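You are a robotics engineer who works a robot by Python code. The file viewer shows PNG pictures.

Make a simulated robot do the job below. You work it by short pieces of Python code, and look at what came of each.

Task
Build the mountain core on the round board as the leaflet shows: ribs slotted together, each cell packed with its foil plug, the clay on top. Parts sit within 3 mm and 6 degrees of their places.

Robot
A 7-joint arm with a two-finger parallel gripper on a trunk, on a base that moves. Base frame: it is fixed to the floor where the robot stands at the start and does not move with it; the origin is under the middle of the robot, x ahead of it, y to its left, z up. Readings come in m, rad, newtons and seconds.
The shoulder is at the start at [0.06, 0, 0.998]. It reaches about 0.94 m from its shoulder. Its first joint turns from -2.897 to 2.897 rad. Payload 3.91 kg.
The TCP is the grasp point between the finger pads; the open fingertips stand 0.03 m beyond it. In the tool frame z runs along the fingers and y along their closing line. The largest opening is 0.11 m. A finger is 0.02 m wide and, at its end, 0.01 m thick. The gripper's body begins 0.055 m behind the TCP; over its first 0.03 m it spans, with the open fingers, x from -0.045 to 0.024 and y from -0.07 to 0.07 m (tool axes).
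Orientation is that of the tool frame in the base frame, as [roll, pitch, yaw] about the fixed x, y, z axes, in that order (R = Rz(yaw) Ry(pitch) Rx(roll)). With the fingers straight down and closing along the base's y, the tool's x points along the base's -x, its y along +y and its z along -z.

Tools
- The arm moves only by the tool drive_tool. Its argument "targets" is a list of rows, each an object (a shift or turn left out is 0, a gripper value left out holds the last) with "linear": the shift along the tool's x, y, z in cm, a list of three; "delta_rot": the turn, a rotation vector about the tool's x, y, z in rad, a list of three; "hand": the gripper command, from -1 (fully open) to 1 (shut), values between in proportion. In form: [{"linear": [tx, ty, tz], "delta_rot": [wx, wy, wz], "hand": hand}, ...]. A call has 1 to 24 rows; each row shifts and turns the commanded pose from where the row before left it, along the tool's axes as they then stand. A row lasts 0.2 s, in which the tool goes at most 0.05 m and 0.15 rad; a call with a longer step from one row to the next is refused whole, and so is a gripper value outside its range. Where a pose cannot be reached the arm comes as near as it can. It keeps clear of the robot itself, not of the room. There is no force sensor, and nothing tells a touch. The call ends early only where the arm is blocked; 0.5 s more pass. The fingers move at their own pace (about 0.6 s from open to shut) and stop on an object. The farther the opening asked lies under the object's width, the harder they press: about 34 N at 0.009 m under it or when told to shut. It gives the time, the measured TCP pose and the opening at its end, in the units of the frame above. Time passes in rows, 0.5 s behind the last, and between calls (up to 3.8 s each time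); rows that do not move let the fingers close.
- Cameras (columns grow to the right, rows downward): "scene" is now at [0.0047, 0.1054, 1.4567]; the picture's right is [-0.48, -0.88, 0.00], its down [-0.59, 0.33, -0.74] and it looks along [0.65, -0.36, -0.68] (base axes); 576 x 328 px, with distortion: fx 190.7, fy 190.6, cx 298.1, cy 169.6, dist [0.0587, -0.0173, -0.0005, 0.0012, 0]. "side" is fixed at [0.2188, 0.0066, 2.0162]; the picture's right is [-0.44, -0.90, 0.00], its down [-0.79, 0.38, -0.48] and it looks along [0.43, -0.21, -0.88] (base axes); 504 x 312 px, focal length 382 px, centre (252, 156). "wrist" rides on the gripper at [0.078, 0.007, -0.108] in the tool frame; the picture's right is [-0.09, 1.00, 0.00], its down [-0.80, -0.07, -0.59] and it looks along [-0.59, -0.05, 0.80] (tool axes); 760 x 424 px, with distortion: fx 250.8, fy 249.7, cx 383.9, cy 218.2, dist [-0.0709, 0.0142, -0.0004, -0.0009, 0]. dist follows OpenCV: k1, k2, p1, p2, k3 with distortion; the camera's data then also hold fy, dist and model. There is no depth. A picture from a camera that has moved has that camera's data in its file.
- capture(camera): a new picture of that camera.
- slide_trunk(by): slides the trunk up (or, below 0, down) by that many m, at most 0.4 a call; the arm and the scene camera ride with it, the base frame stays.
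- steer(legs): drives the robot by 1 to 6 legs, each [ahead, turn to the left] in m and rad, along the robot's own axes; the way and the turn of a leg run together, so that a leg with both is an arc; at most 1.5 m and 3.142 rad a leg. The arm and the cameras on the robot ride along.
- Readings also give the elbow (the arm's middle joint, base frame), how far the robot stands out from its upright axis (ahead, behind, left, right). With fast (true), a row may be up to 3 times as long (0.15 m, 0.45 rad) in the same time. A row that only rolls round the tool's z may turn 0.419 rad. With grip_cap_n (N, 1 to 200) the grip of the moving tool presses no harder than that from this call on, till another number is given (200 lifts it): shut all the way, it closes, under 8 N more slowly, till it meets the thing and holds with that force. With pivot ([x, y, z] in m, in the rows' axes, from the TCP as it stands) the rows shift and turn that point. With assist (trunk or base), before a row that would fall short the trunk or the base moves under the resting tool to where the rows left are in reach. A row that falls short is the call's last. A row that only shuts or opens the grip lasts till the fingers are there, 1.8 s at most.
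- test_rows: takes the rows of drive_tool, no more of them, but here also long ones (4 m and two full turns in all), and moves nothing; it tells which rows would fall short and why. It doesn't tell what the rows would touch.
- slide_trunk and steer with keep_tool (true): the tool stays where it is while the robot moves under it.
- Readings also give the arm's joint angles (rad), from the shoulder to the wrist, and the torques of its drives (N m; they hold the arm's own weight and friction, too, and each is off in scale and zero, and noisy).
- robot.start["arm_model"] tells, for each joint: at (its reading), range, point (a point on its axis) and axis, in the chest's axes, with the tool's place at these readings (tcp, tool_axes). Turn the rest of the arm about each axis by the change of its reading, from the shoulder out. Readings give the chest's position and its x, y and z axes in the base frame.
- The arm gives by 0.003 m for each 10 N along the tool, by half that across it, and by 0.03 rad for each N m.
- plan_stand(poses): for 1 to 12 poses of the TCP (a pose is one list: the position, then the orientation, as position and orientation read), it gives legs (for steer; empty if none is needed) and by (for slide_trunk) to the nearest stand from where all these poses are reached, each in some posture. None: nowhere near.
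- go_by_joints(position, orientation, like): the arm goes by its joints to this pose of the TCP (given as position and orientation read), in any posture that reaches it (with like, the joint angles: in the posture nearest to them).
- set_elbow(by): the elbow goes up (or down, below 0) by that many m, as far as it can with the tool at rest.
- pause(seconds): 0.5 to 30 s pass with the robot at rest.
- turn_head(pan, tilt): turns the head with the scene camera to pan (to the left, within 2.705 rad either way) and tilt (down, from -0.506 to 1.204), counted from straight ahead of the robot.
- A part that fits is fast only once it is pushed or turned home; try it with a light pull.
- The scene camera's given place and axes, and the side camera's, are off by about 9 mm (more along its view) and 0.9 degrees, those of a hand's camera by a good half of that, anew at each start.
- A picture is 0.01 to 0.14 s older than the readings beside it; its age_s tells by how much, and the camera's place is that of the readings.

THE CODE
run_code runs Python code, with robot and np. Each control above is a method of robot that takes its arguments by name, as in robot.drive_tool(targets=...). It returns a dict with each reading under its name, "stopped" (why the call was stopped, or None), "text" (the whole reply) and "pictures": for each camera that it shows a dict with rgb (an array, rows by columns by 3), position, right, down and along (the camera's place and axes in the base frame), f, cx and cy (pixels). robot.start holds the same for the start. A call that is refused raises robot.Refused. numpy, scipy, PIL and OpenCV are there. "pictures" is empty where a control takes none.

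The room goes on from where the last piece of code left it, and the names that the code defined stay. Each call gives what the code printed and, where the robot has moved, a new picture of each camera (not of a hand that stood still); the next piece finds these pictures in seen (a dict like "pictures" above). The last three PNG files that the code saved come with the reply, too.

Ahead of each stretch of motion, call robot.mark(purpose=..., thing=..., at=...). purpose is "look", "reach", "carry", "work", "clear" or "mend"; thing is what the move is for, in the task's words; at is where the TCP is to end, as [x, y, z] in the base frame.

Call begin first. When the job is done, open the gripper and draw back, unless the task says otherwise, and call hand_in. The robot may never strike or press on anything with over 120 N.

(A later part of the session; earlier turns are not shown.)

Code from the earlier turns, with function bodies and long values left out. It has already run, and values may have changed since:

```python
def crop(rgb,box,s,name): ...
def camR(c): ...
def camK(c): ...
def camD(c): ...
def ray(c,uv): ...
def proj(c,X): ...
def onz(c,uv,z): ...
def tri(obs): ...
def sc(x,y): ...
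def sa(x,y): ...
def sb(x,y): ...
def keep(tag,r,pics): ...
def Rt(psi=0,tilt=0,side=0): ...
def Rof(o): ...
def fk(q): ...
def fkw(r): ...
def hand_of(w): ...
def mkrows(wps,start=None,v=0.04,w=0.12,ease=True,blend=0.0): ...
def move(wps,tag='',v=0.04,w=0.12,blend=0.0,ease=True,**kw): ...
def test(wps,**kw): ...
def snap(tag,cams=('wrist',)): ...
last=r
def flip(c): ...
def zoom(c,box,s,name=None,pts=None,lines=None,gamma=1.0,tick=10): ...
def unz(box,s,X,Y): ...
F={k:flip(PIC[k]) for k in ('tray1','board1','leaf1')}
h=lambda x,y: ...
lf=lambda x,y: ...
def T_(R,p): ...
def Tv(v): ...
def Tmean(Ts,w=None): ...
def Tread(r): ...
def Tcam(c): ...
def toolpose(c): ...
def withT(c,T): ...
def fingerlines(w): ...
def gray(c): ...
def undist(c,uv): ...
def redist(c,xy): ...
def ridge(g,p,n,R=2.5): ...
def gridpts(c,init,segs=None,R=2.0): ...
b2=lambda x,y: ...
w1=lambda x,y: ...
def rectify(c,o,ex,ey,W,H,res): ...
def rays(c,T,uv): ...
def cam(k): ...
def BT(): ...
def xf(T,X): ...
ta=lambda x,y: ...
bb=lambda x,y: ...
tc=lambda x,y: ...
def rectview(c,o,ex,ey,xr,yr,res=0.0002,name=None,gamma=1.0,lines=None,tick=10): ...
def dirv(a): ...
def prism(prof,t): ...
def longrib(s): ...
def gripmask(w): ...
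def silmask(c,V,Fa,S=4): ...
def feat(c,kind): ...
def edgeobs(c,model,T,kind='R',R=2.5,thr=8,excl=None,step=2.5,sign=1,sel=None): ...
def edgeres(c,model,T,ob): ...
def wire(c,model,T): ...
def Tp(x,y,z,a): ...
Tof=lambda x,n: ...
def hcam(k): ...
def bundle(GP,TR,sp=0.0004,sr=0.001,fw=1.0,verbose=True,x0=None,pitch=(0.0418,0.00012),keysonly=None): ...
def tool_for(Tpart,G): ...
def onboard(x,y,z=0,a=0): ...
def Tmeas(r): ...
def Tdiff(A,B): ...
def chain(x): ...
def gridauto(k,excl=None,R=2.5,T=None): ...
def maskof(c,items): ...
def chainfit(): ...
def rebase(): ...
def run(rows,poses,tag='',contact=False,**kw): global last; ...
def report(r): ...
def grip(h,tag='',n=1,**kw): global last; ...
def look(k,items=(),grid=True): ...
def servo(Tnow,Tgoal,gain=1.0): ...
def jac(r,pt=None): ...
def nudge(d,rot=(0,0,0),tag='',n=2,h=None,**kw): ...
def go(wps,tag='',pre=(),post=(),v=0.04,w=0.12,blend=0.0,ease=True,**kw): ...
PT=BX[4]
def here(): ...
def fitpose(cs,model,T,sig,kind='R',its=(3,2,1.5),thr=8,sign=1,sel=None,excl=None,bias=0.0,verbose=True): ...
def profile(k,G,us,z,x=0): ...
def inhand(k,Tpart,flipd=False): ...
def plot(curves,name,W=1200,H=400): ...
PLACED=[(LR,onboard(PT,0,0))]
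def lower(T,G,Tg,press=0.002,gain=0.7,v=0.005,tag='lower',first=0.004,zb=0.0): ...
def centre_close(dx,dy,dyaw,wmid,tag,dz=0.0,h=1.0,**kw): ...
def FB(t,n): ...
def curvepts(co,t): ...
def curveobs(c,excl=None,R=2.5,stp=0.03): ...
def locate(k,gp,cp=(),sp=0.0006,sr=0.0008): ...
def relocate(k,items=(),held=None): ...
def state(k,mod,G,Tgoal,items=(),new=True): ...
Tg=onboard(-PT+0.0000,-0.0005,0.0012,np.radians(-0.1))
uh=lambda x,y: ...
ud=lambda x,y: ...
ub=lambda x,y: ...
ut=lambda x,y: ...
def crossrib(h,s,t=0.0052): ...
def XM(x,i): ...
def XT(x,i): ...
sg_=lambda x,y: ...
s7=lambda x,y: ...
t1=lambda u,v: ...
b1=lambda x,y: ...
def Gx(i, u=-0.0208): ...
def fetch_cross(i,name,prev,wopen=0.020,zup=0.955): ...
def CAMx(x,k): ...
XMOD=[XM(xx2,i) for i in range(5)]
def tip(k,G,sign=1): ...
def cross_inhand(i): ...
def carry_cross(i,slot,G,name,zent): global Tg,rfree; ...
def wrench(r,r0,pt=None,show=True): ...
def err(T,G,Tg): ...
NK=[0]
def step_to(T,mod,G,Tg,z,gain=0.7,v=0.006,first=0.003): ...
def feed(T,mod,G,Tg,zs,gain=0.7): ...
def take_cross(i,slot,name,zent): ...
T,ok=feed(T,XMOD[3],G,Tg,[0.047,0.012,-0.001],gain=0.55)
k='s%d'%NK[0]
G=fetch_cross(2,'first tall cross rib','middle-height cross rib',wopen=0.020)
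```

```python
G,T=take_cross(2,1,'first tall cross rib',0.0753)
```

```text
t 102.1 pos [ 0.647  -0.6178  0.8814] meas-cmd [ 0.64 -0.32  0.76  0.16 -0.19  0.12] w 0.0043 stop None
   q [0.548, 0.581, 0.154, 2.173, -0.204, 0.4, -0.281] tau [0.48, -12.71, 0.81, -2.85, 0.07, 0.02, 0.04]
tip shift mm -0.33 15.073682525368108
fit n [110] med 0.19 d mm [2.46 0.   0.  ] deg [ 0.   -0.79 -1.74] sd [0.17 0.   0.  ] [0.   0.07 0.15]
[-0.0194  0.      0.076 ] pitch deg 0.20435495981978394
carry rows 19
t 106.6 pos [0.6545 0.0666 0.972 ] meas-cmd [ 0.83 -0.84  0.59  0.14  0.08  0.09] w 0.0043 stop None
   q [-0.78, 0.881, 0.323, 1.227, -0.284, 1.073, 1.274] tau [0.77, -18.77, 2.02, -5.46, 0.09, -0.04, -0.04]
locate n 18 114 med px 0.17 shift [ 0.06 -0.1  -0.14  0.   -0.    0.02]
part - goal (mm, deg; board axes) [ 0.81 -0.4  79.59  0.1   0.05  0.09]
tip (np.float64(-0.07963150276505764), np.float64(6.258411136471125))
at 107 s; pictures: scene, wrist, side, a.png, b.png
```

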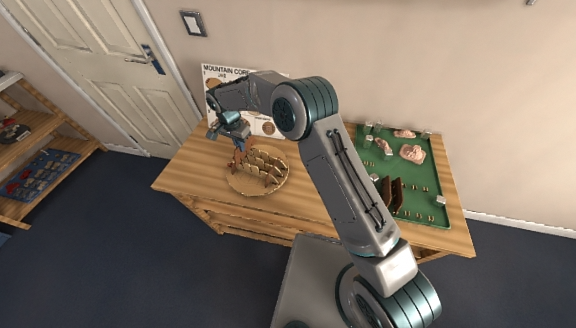

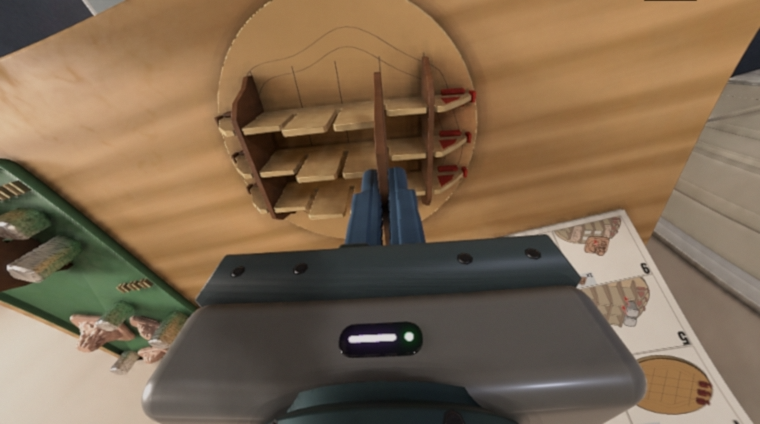

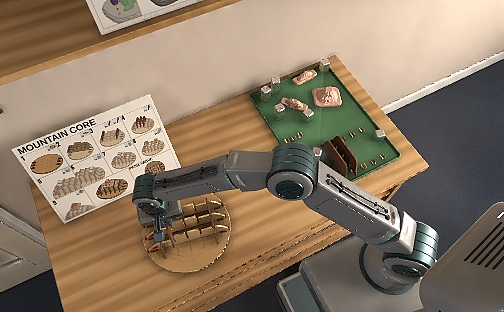

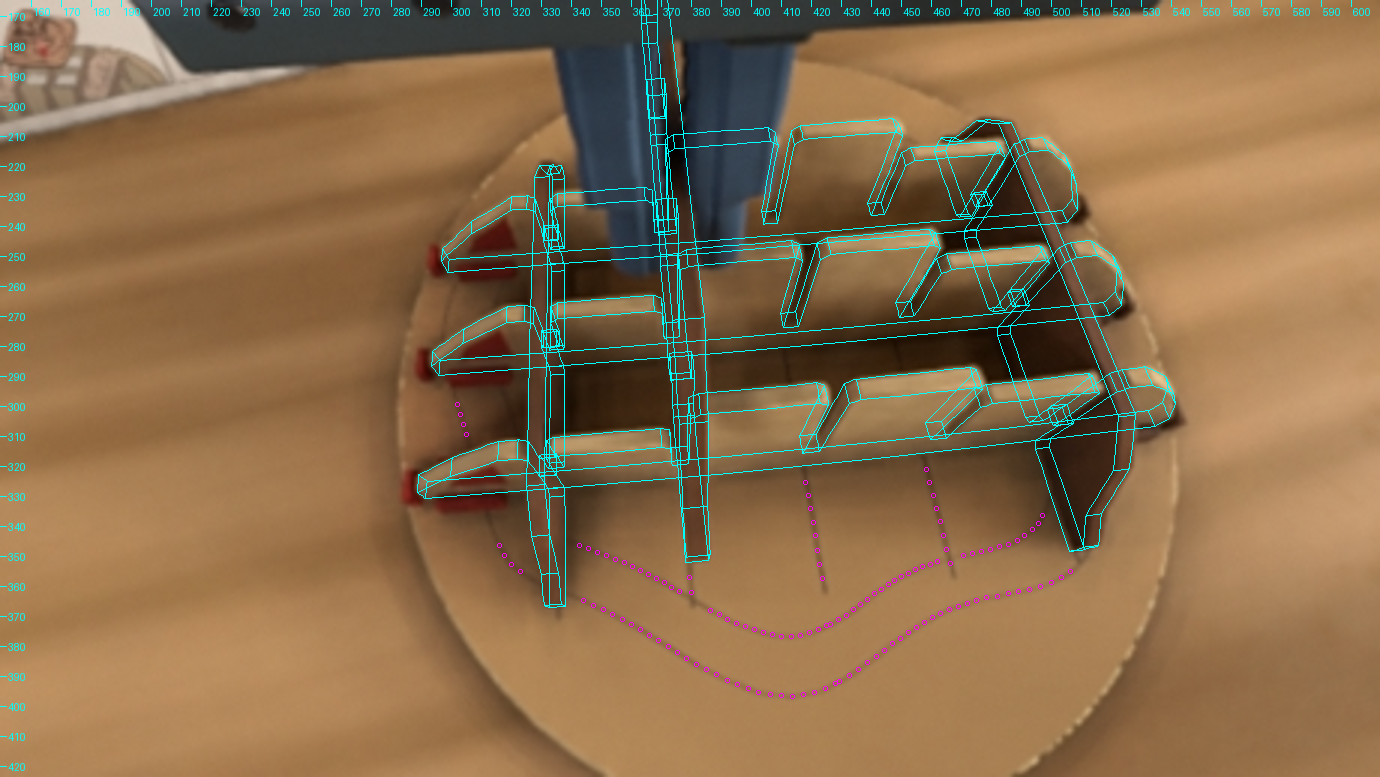

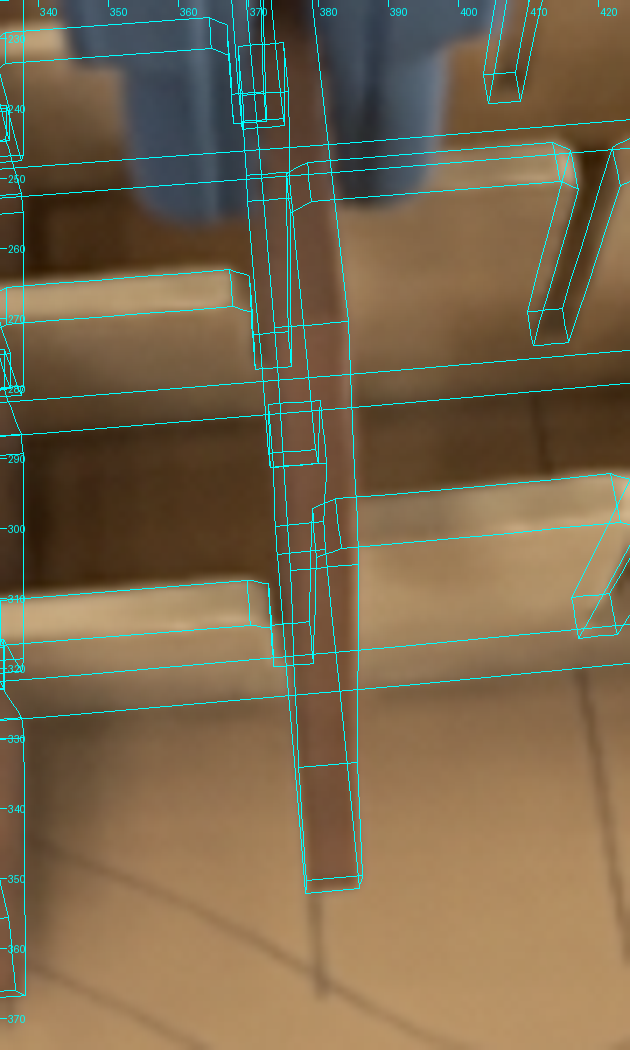

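```python
T,ok=feed(T,XMOD[2],G,Tg,[0.064,0.034,0.012,-0.001],gain=0.55)
k='s%d'%NK[0];zoom(hcam(k),(150,165,610,424),3,'a.png',lines=wire(hcam(k),XMOD[2],G))
```

```text
down rows 5
t 108.0 pos [0.6527 0.0676 0.9559] meas-cmd [-0.05 -0.16  0.09  0.17  0.08  0.13] w 0.0043 stop None
   q [-0.785, 0.902, 0.316, 1.234, -0.288, 1.045, 1.279] tau [0.12, -18.91, 1.71, -5.46, 0.03, -0.06, 0.08]
locate n 16 114 med px 0.17 shift [ 0.03  0.13 -0.18  0.01 -0.    0.02]
part - goal (mm, deg; board axes) [-0.77  0.58 63.63  0.11  0.09  0.12]
force on tool (board axes) [ 0.38 -0.28 -0.02  0.09  0.21  0.11]
down rows 5
t 109.5 pos [0.6539 0.0692 0.9274] meas-cmd [0.52 1.69 1.03 0.26 0.15 0.17] w 0.0043 stop None
   q [-0.792, 0.944, 0.304, 1.239, -0.293, 0.997, 1.283] tau [0.67, -19.33, 2.13, -5.3, 0.05, 0.0, -0.04]
locate n 15 113 med px 0.2 shift [ 0.39 -0.92 -0.19  0.   -0.01  0.03]
part - goal (mm, deg; board axes) [ 0.36  1.58 34.39  0.13  0.1   0.12]
force on tool (board axes) [ 0.27  0.29 -0.68 -0.02  0.08 -0.01]
down rows 4
t 110.6 pos [0.6524 0.0683 0.905 ] meas-cmd [-0.45  1.01  1.1   0.46  0.1   0.25] w 0.0043 stop None
   q [-0.794, 0.969, 0.295, 1.258, -0.298, 0.951, 1.288] tau [0.77, -18.09, 1.49, -4.82, -0.11, 0.77, -0.03]
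locate n 16 110 med px 0.23 shift [ 0.16 -0.23 -0.38  0.   -0.    0.03]
part - goal (mm, deg; board axes) [-0.74  0.07 12.61  0.24  0.03  0.14]
force on tool (board axes) [ 0.61  2.3  -0.35  0.17  0.15 -0.04]
down rows 3
t 111.4 pos [0.6542 0.0679 0.8925] meas-cmd [0.02 1.08 2.41 0.34 0.06 0.33] w 0.0043 stop None
   q [-0.801, 0.991, 0.288, 1.251, -0.302, 0.939, 1.29] tau [1.95, -17.18, 0.82, -3.14, -0.32, 0.69, -0.08]
locate n 16 109 med px 0.25 shift [-0.39 -1.   -0.74  0.   -0.    0.02]
part - goal (mm, deg; board axes) [-0.09 -0.18  0.37 -0.   -0.06  0.13]
force on tool (board axes) [-0.41  3.32  2.23 -0.08  0.15 -0.11]
at 111 s; pictures: scene, wrist, side, a.png
```

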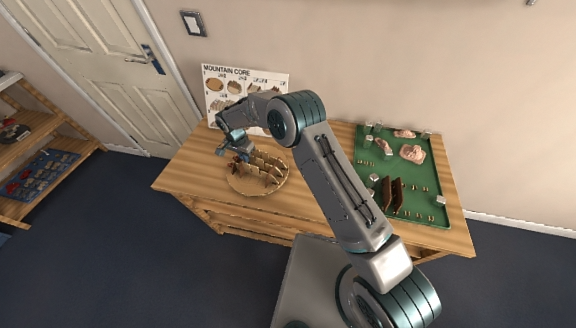

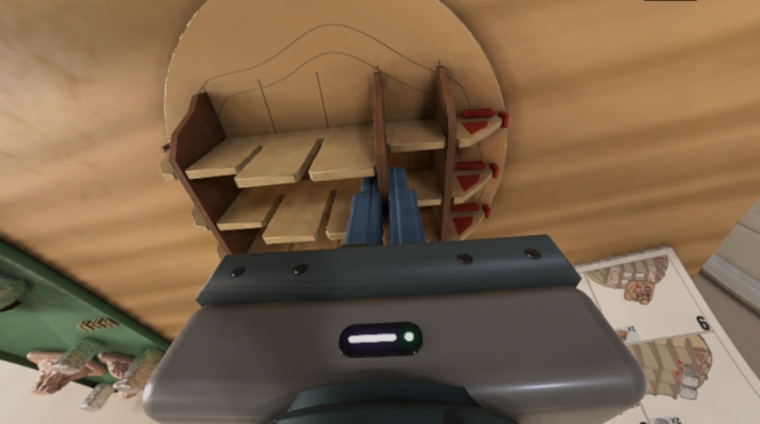

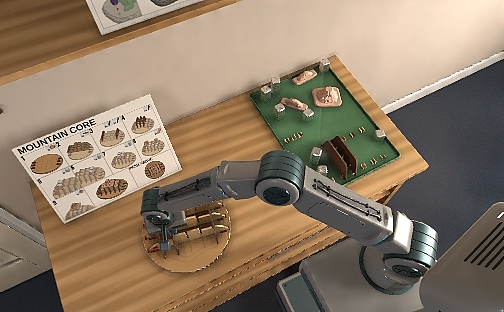

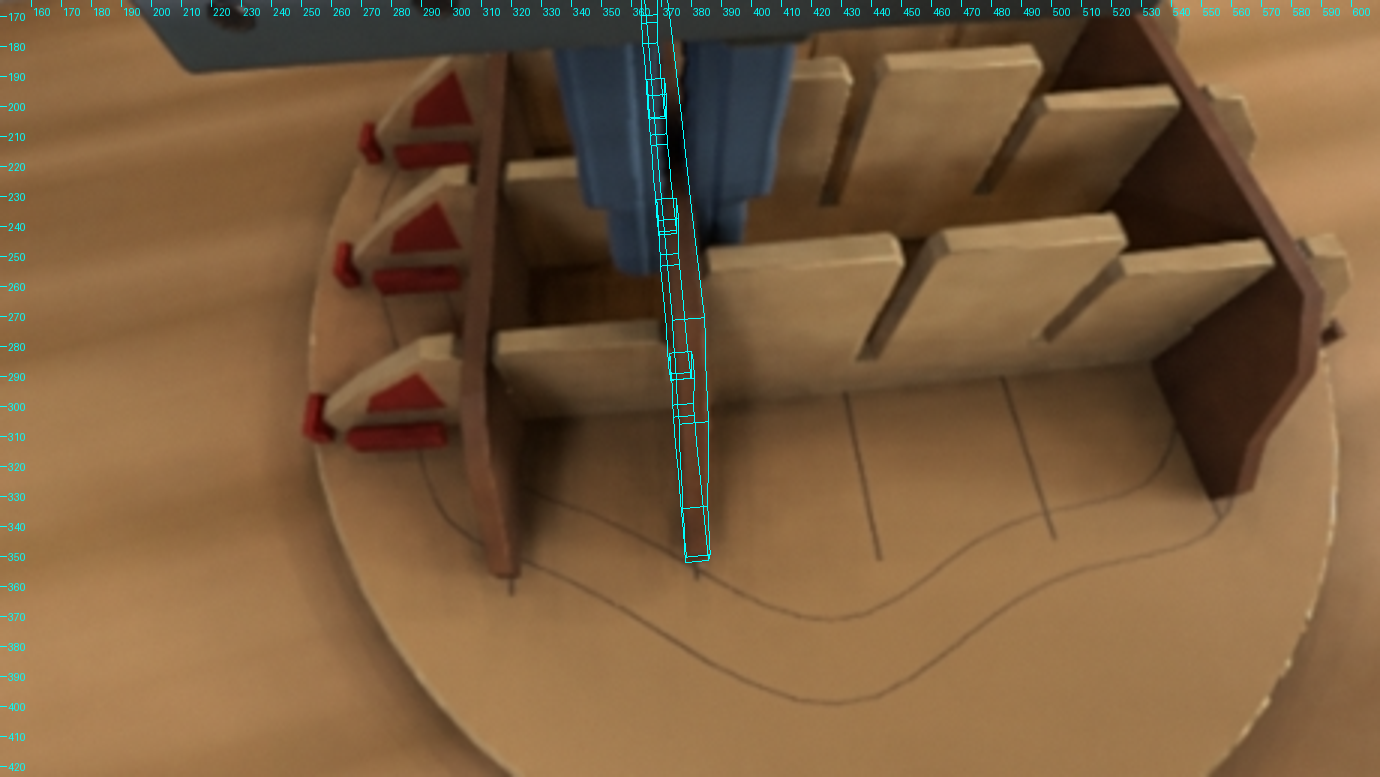

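```python
PLACED.append((XMOD[2],onboard(-0.0002,PT-0.0002,0,-np.pi/2)))
G=fetch_cross(1,'second tall cross rib','first tall cross rib',wopen=0.020)
```

```text
t 112.4 pos [0.6529 0.0656 0.8915] meas-cmd [-0.66 -0.92  0.28  0.33  0.09  0.31] w 0.0201 stop None
   q [-0.799, 0.99, 0.288, 1.257, -0.302, 0.935, 1.29] tau [0.33, -19.18, 1.85, -5.23, 0.06, 0.03, 0.0]
tosecond tall cross rib rows 19
t 116.7 pos [ 0.6456 -0.5731  0.8812] meas-cmd [ 0.32  1.98  0.57  0.29 -0.09 -0.15] w 0.0201 stop None
   q [0.506, 0.565, 0.218, 2.231, -0.305, 0.372, -0.082] tau [0.04, -12.5, 0.77, -2.55, -0.08, -0.05, 0.04]
fit n [153] med 0.34 d mm [ 1.75 -0.62  0.  ] deg [ 0.   -1.18 -0.92] sd [0.08 0.22 0.  ] [0.   0.07 0.07]
[[ 0.0139 -0.9999 -0.0019 -0.0199]
 [-0.9996 -0.014   0.0251 -0.0034]
 [-0.0251  0.0015 -0.9997  0.0755]
 [ 0.      0.      0.      1.    ]]
at 117 s; pictures: scene, wrist, side, a.png
```

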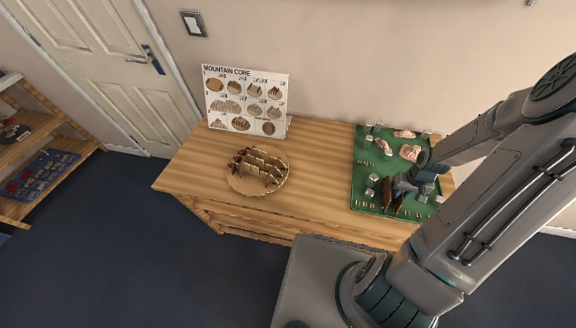

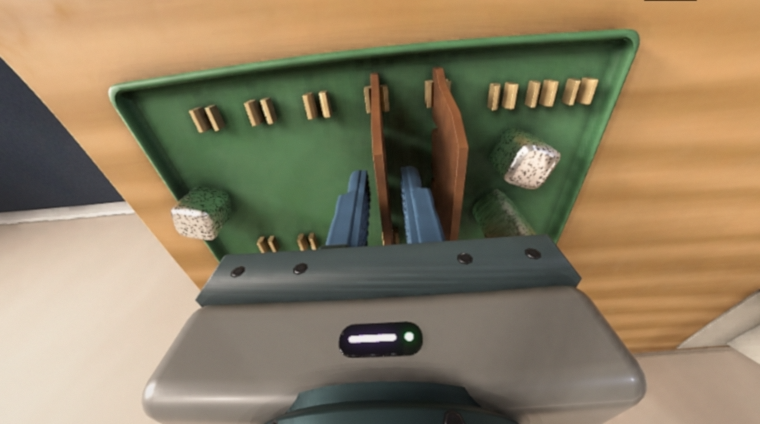

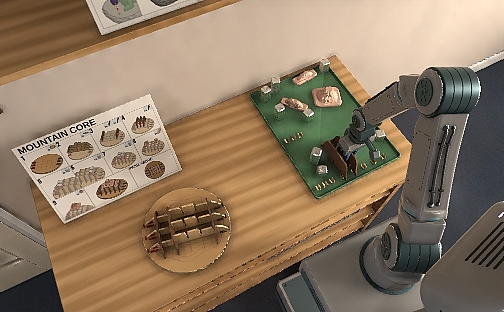

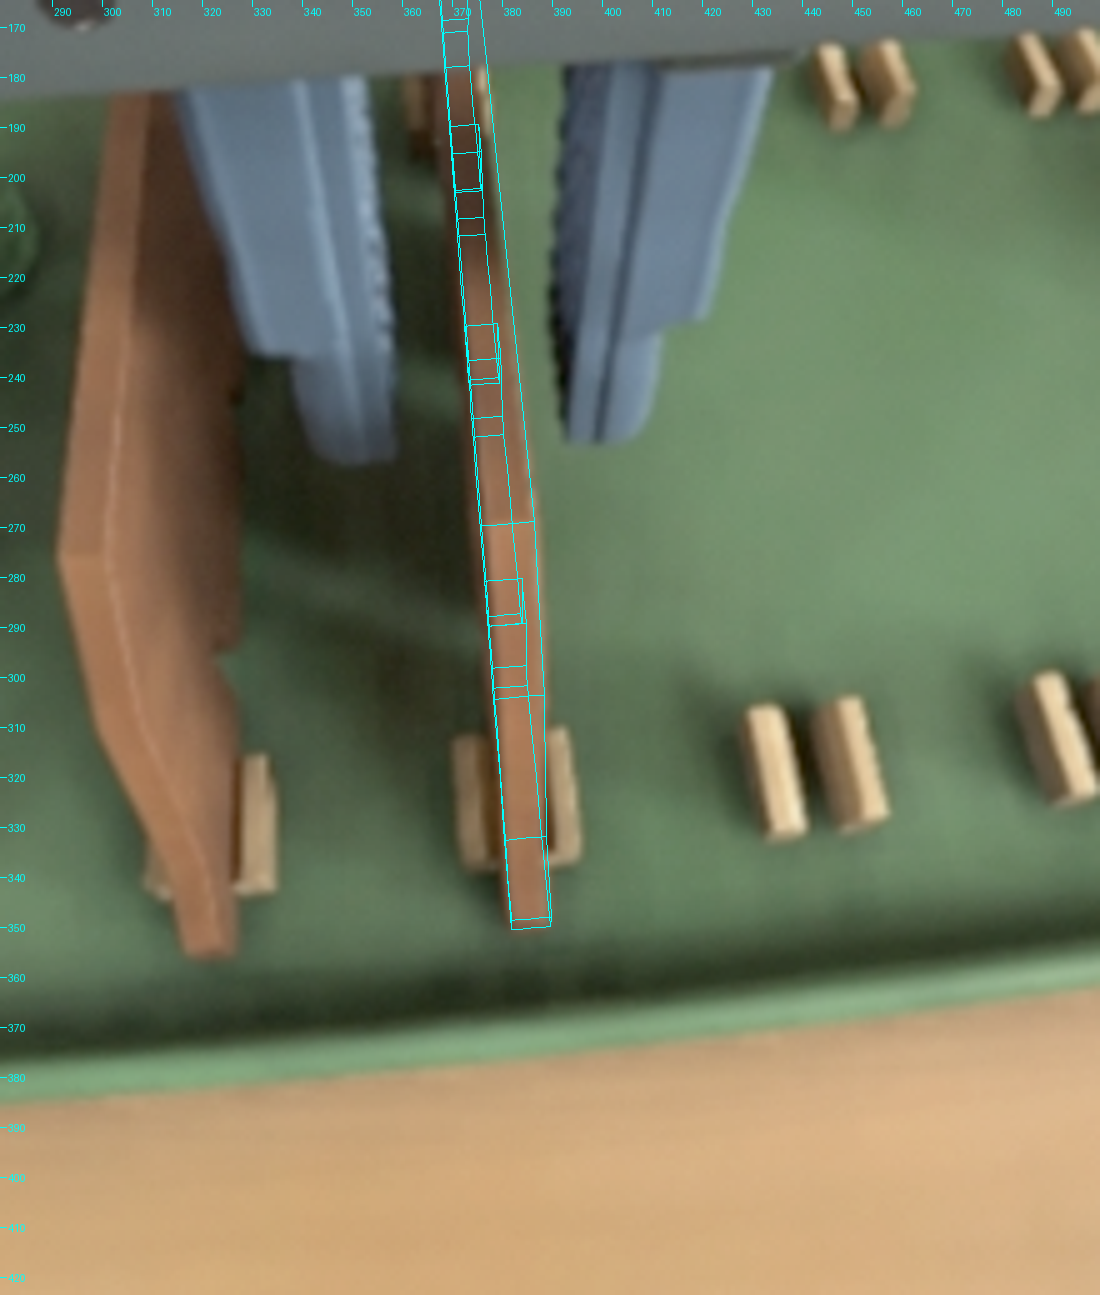

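```python
def take_cross(i,slot,name,zent,dy=0.0):
    if abs(dy)>0.0008: centre_close(0,dy,0,0.014,'closeX',contact=True)
    else: grip(1.0,'closeX')
    F['gX%d'%i]=flip(snap('gX%d'%i))
    assert 0.003<last['width']<0.006
    G=cross_inhand(i)@Tp(-0.0003,-0.0002,0,0)
    T=carry_cross(i,slot,G,name,zent);k='pX%d_1'%i;print('tip',tip(k,G,sign=-1))
    zoom(F[k],(335,225,425,375),7,'b.png',lines=wire(hcam(k),XMOD[i],G)+sum([wire(cam(k),*p) for p in PLACED],[]),gamma=0.8)
    return G,T
G,T=take_cross(1,0,'second tall cross rib',0.0753,dy=-0.0015)
```

```text
closeX rows 3
t 117.7 pos [ 0.6454 -0.5762  0.8807] meas-cmd [ 0.46  0.65  0.23  0.27 -0.13 -0.02] w 0.0037 stop None
   q [0.513, 0.567, 0.22, 2.227, -0.305, 0.374, -0.089] tau [0.09, -12.27, 0.63, -2.81, 0.03, -0.01, 0.11]
tip shift mm -0.72 15.333582567435933
fit n [110] med 0.17 d mm [2.56 0.   0.  ] deg [ 0.   -0.83 -1.72] sd [0.16 0.   0.  ] [0.   0.07 0.14]
[-0.0194  0.      0.0755] pitch deg 0.13294019552834643
carry rows 18
t 121.8 pos [0.6436 0.0267 0.971 ] meas-cmd [-2.31  0.25 -0.1   0.11 -0.06  0.42] w 0.0037 stop None
   q [-0.686, 0.798, 0.393, 1.421, -0.337, 0.986, 1.299] tau [0.73, -17.65, 2.29, -5.13, 0.02, -0.03, 0.0]
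locate n 9 114 med px 0.18 shift [ 0.88  0.23  0.5   0.01 -0.01  0.02]
part - goal (mm, deg; board axes) [-1.49  0.65 79.81  0.13 -0.04  0.45]
tip (np.float64(-0.07972090058584227), np.float64(6.707509050583724))
at 122 s; pictures: scene, wrist, side, a.png, b.png
```

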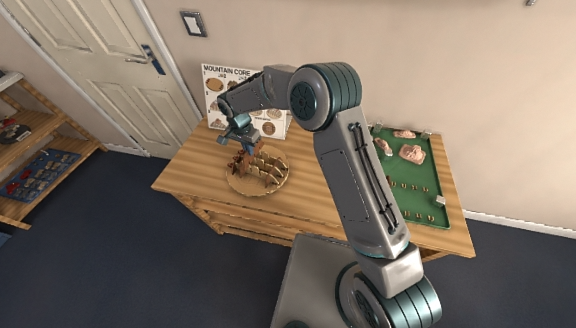

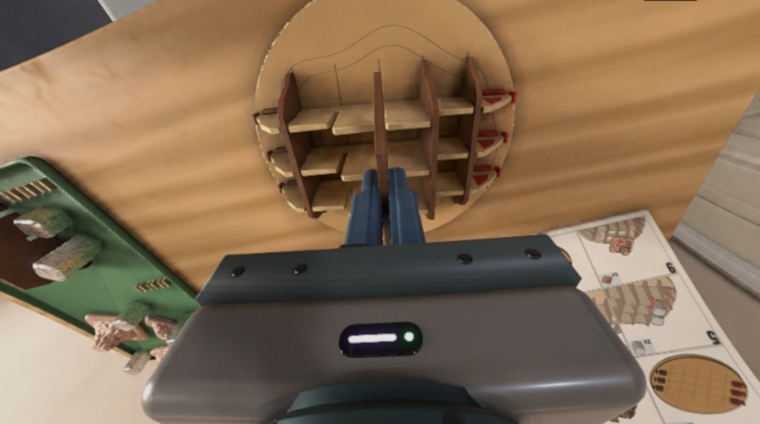

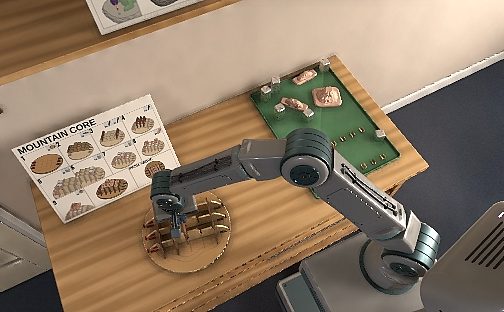

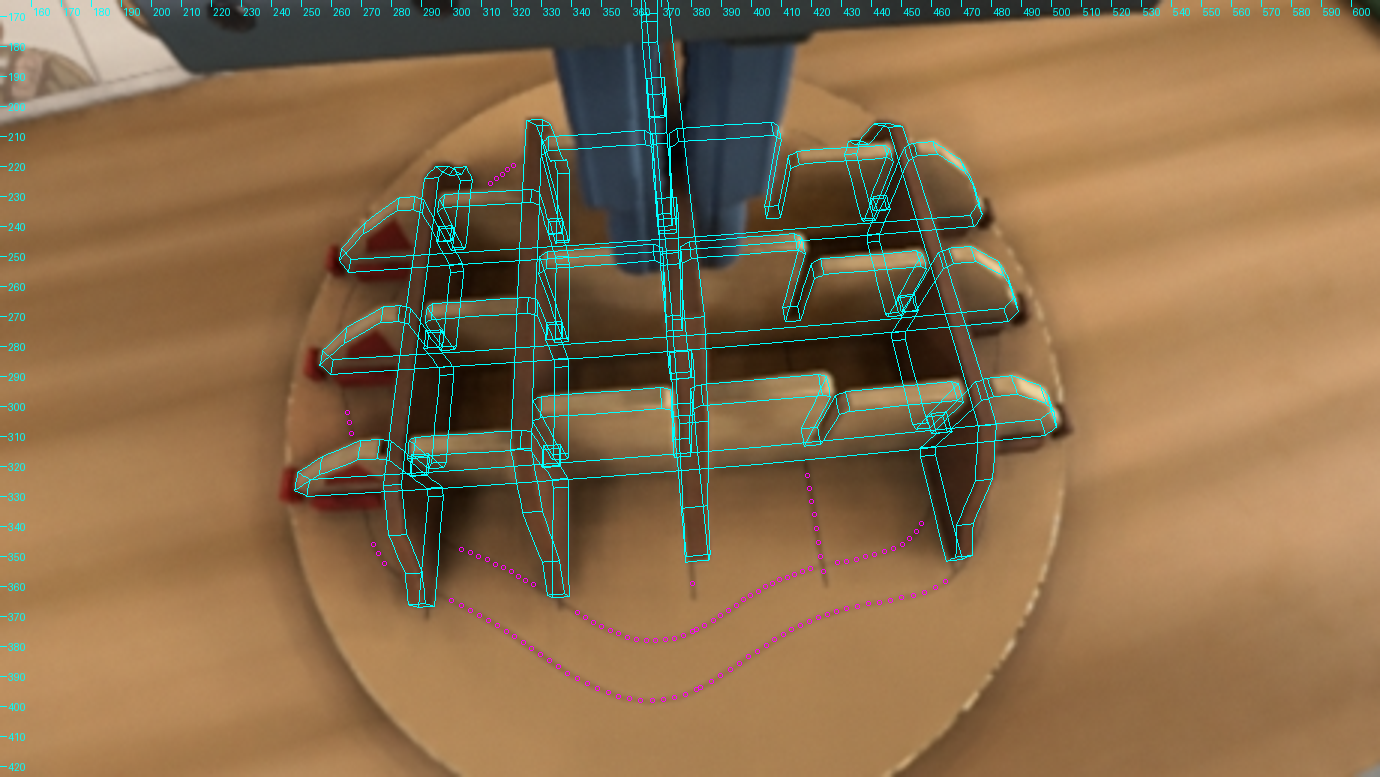

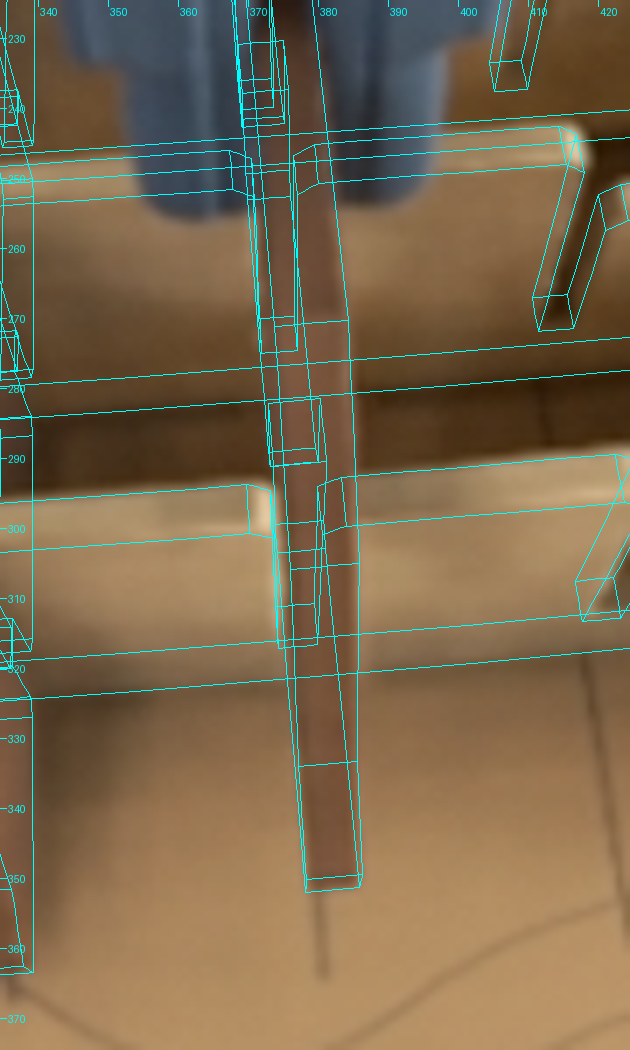

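```python
Tg=onboard(-0.0001,-0.0002,0.001,-np.pi/2)
T,ok=feed(T,XMOD[1],G,Tg,[0.064,0.028,0.011,-0.001],gain=0.6)
k='s%d'%NK[0];zoom(hcam(k),(150,165,610,424),3,'a.png',lines=wire(hcam(k),XMOD[1],G))
```

```text
down rows 5
t 123.0 pos [0.6476 0.025  0.9559] meas-cmd [ 0.28 -0.71  0.84  0.26 -0.18  0.33] w 0.0037 stop None
   q [-0.688, 0.817, 0.382, 1.429, -0.342, 0.955, 1.306] tau [1.03, -17.51, 1.88, -4.74, -0.04, 0.3, 0.07]
locate n 9 111 med px 0.18 shift [-0.01  0.11 -0.08  0.   -0.    0.02]
part - goal (mm, deg; board axes) [ 0.98 -0.14 64.66  0.27 -0.11  0.1 ]
force on tool (board axes) [ 0.06  1.17 -0.09  0.02  0.04  0.04]
down rows 6
t 124.7 pos [0.6474 0.0271 0.9198] meas-cmd [ 0.71  0.55  1.33 -0.12  0.22  0.32] w 0.0037 stop None
   q [-0.703, 0.878, 0.361, 1.424, -0.353, 0.911, 1.312] tau [0.42, -18.34, 2.18, -5.31, 0.04, 0.09, 0.0]
locate n 8 107 med px 0.21 shift [ 0.16 -0.38 -0.24 -0.   -0.    0.03]
part - goal (mm, deg; board axes) [ 0.84 -0.2  27.99 -0.39  0.27  0.01]
force on tool (board axes) [ 0.35  0.3  -1.28  0.02  0.03 -0.  ]
down rows 4
t 125.9 pos [0.6468 0.0257 0.9031] meas-cmd [ 0.36 -0.36  1.54  0.24 -0.03  0.43] w 0.0037 stop None
   q [-0.707, 0.895, 0.351, 1.445, -0.361, 0.86, 1.319] tau [0.82, -17.65, 1.83, -4.58, 0.07, 0.38, 0.04]
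locate n 8 103 med px 0.21 shift [ 0.23 -0.23 -0.24 -0.01  0.    0.03]
part - goal (mm, deg; board axes) [ 0.48  0.02 10.99  0.25 -0.06  0.16]
force on tool (board axes) [ 0.44  1.45 -0.49 -0.01 -0.    0.01]
down rows 2
t 126.7 pos [0.6468 0.0255 0.8914] meas-cmd [ 0.76 -0.38  2.27  0.1  -0.12  0.06] w 0.0037 stop None
   q [-0.717, 0.915, 0.339, 1.438, -0.365, 0.848, 1.33] tau [0.98, -15.76, 1.73, -3.82, 0.05, 0.33, 0.06]
locate n 8 106 med px 0.26 shift [-0.72 -0.18 -0.5  -0.01  0.01  0.04]
part - goal (mm, deg; board axes) [-0.09 -0.14  0.   -0.04 -0.14 -0.29]
force on tool (board axes) [0.23 1.23 2.7  0.01 0.03 0.03]
at 127 s; pictures: scene, wrist, side, a.png
```

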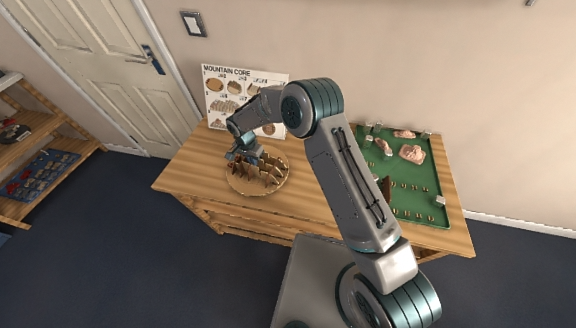

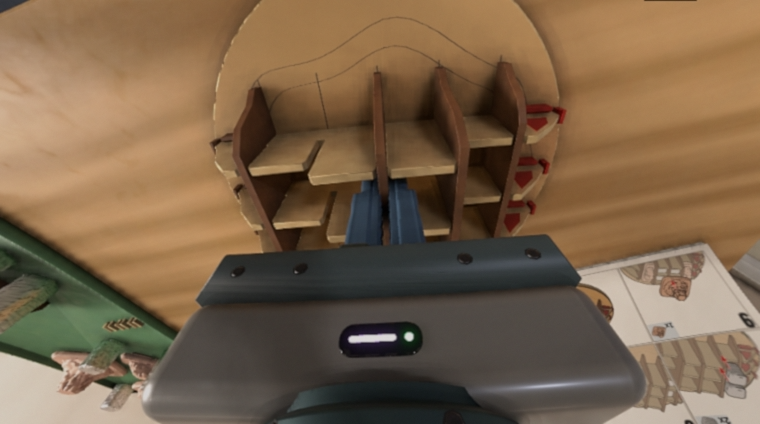

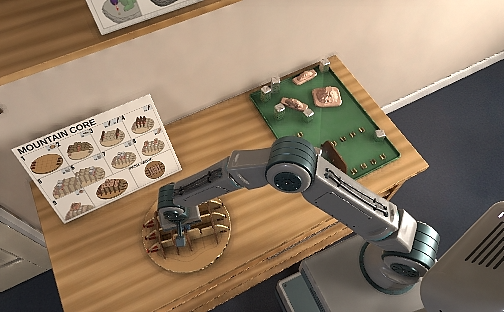

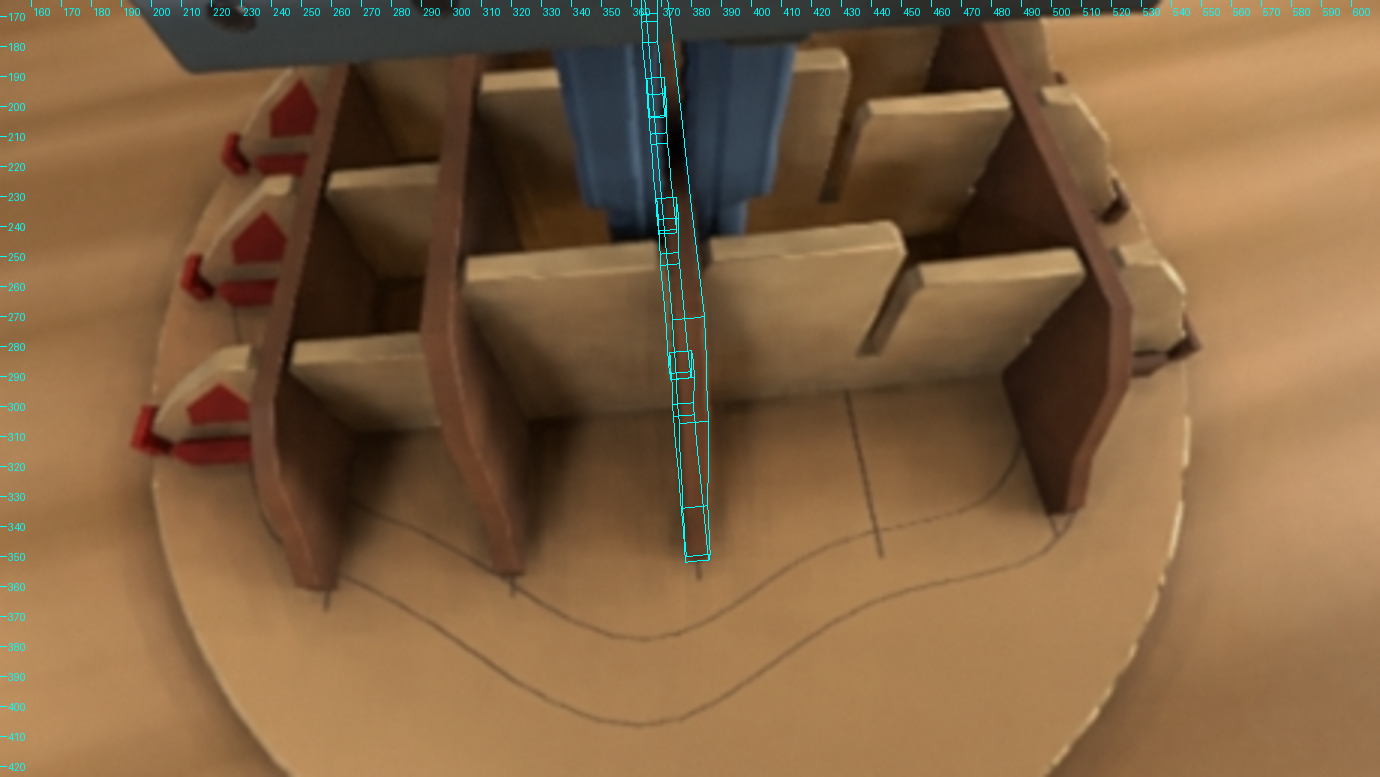

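```python
PLACED.append((XMOD[1],onboard(-0.0002,-0.0003,0,-np.pi/2)))
G=fetch_cross(0,'third tall cross rib','second tall cross rib',wopen=0.020)
```

```text
t 128.0 pos [0.6469 0.025  0.8915] meas-cmd [ 0.5  -0.84  1.03  0.17  0.01  0.08] w 0.0201 stop None
   q [-0.716, 0.915, 0.34, 1.44, -0.363, 0.848, 1.328] tau [0.44, -17.73, 2.12, -5.3, 0.11, 0.14, -0.06]
tothird tall cross rib rows 18
t 132.0 pos [ 0.6444 -0.5339  0.8807] meas-cmd [ 0.53 -0.95 -0.38 -0.03  0.06  0.11] w 0.0201 stop None
   q [0.456, 0.559, 0.278, 2.269, -0.426, 0.363, 0.136] tau [0.08, -12.39, 1.06, -2.25, -0.04, 0.0, 0.05]
fit n [147] med 0.38 d mm [ 1.59 -0.75  0.  ] deg [ 0.   -0.66 -0.33] sd [0.09 0.23 0.  ] [0.   0.07 0.08]
[[ 0.0069 -1.      0.0004 -0.0194]
 [-0.9999 -0.0069  0.0112 -0.0006]
 [-0.0112 -0.0004 -0.9999  0.075 ]
 [ 0.      0.      0.      1.    ]]
at 132 s; pictures: scene, wrist, side, a.png
```

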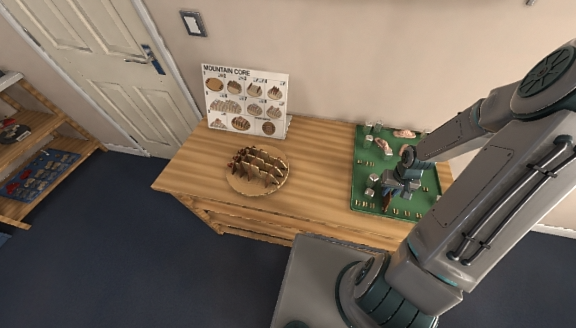

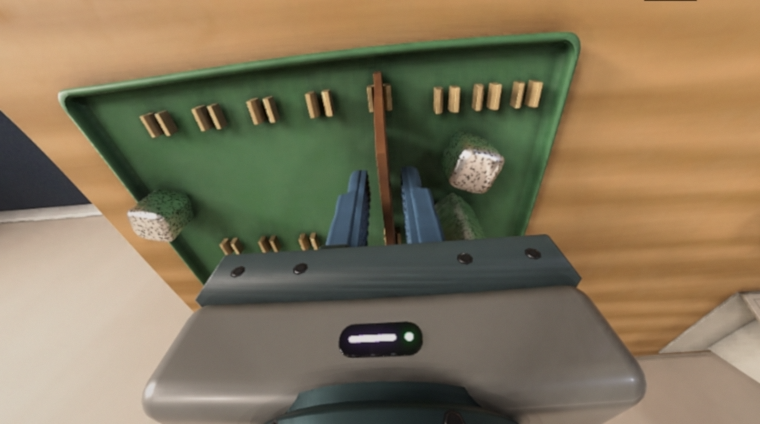

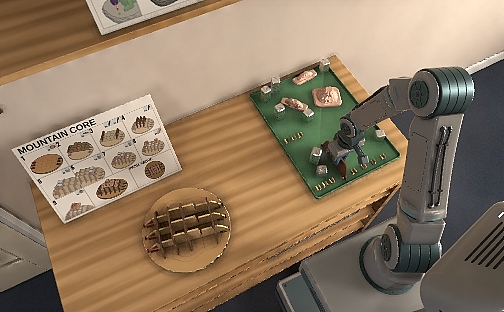

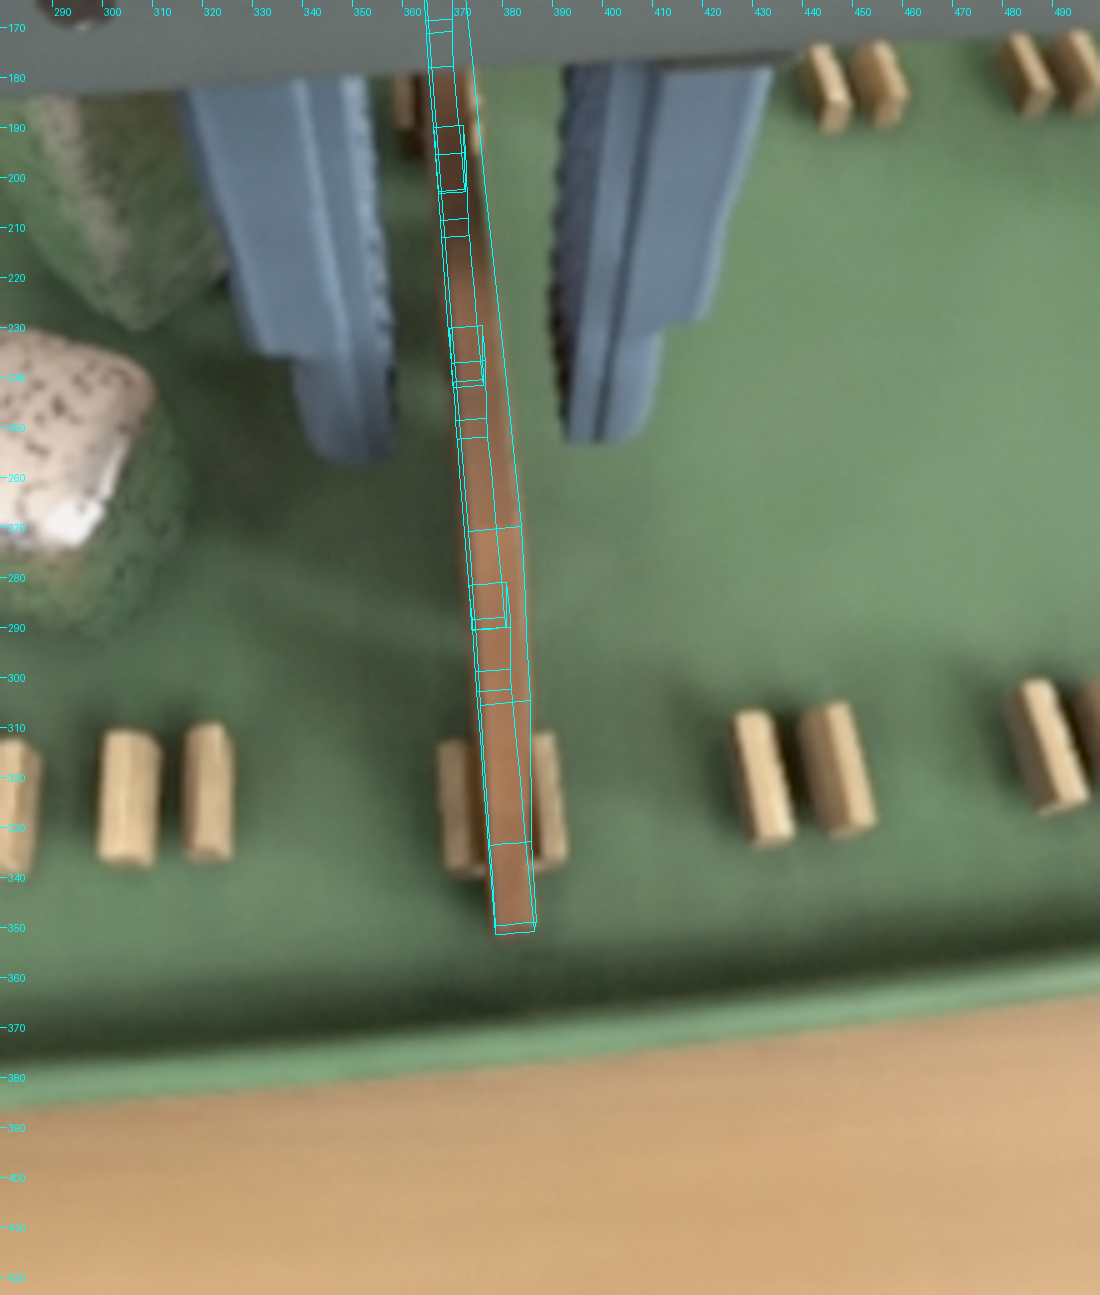

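```python
G,T=take_cross(0,-1,'third tall cross rib',0.0753)
```

```text
t 132.6 pos [ 0.6443 -0.5337  0.8809] meas-cmd [ 0.44 -0.84 -0.25 -0.03  0.06  0.11] w 0.0041 stop None
   q [0.456, 0.559, 0.278, 2.269, -0.426, 0.363, 0.136] tau [0.72, -11.39, 1.28, -2.72, 0.05, 0.09, 0.0]
tip shift mm -0.97 14.734448885919397
fit n [108] med 0.2 d mm [2.59 0.   0.  ] deg [ 0.   -0.79 -1.83] sd [0.16 0.   0.  ] [0.   0.07 0.15]
[-0.0193  0.      0.0751] pitch deg -0.014827381595221772
carry rows 16
t 136.2 pos [ 0.6393 -0.0152  0.9688] meas-cmd [-0.61 -0.48 -1.15  0.21 -0.16  0.28] w 0.0041 stop None
   q [-0.581, 0.73, 0.463, 1.58, -0.382, 0.918, 1.319] tau [0.46, -16.57, 2.67, -4.65, 0.2, -0.04, -0.01]
locate n 1 114 med px 0.18 shift [-0.11  1.2   0.28  0.01  0.    0.02]
part - goal (mm, deg; board axes) [-0.82  1.08 79.11  0.26 -0.1   0.33]
tip (np.float64(-0.07980316152775588), np.float64(4.854801440094867))
at 136 s; pictures: scene, wrist, side, a.png, b.png
```

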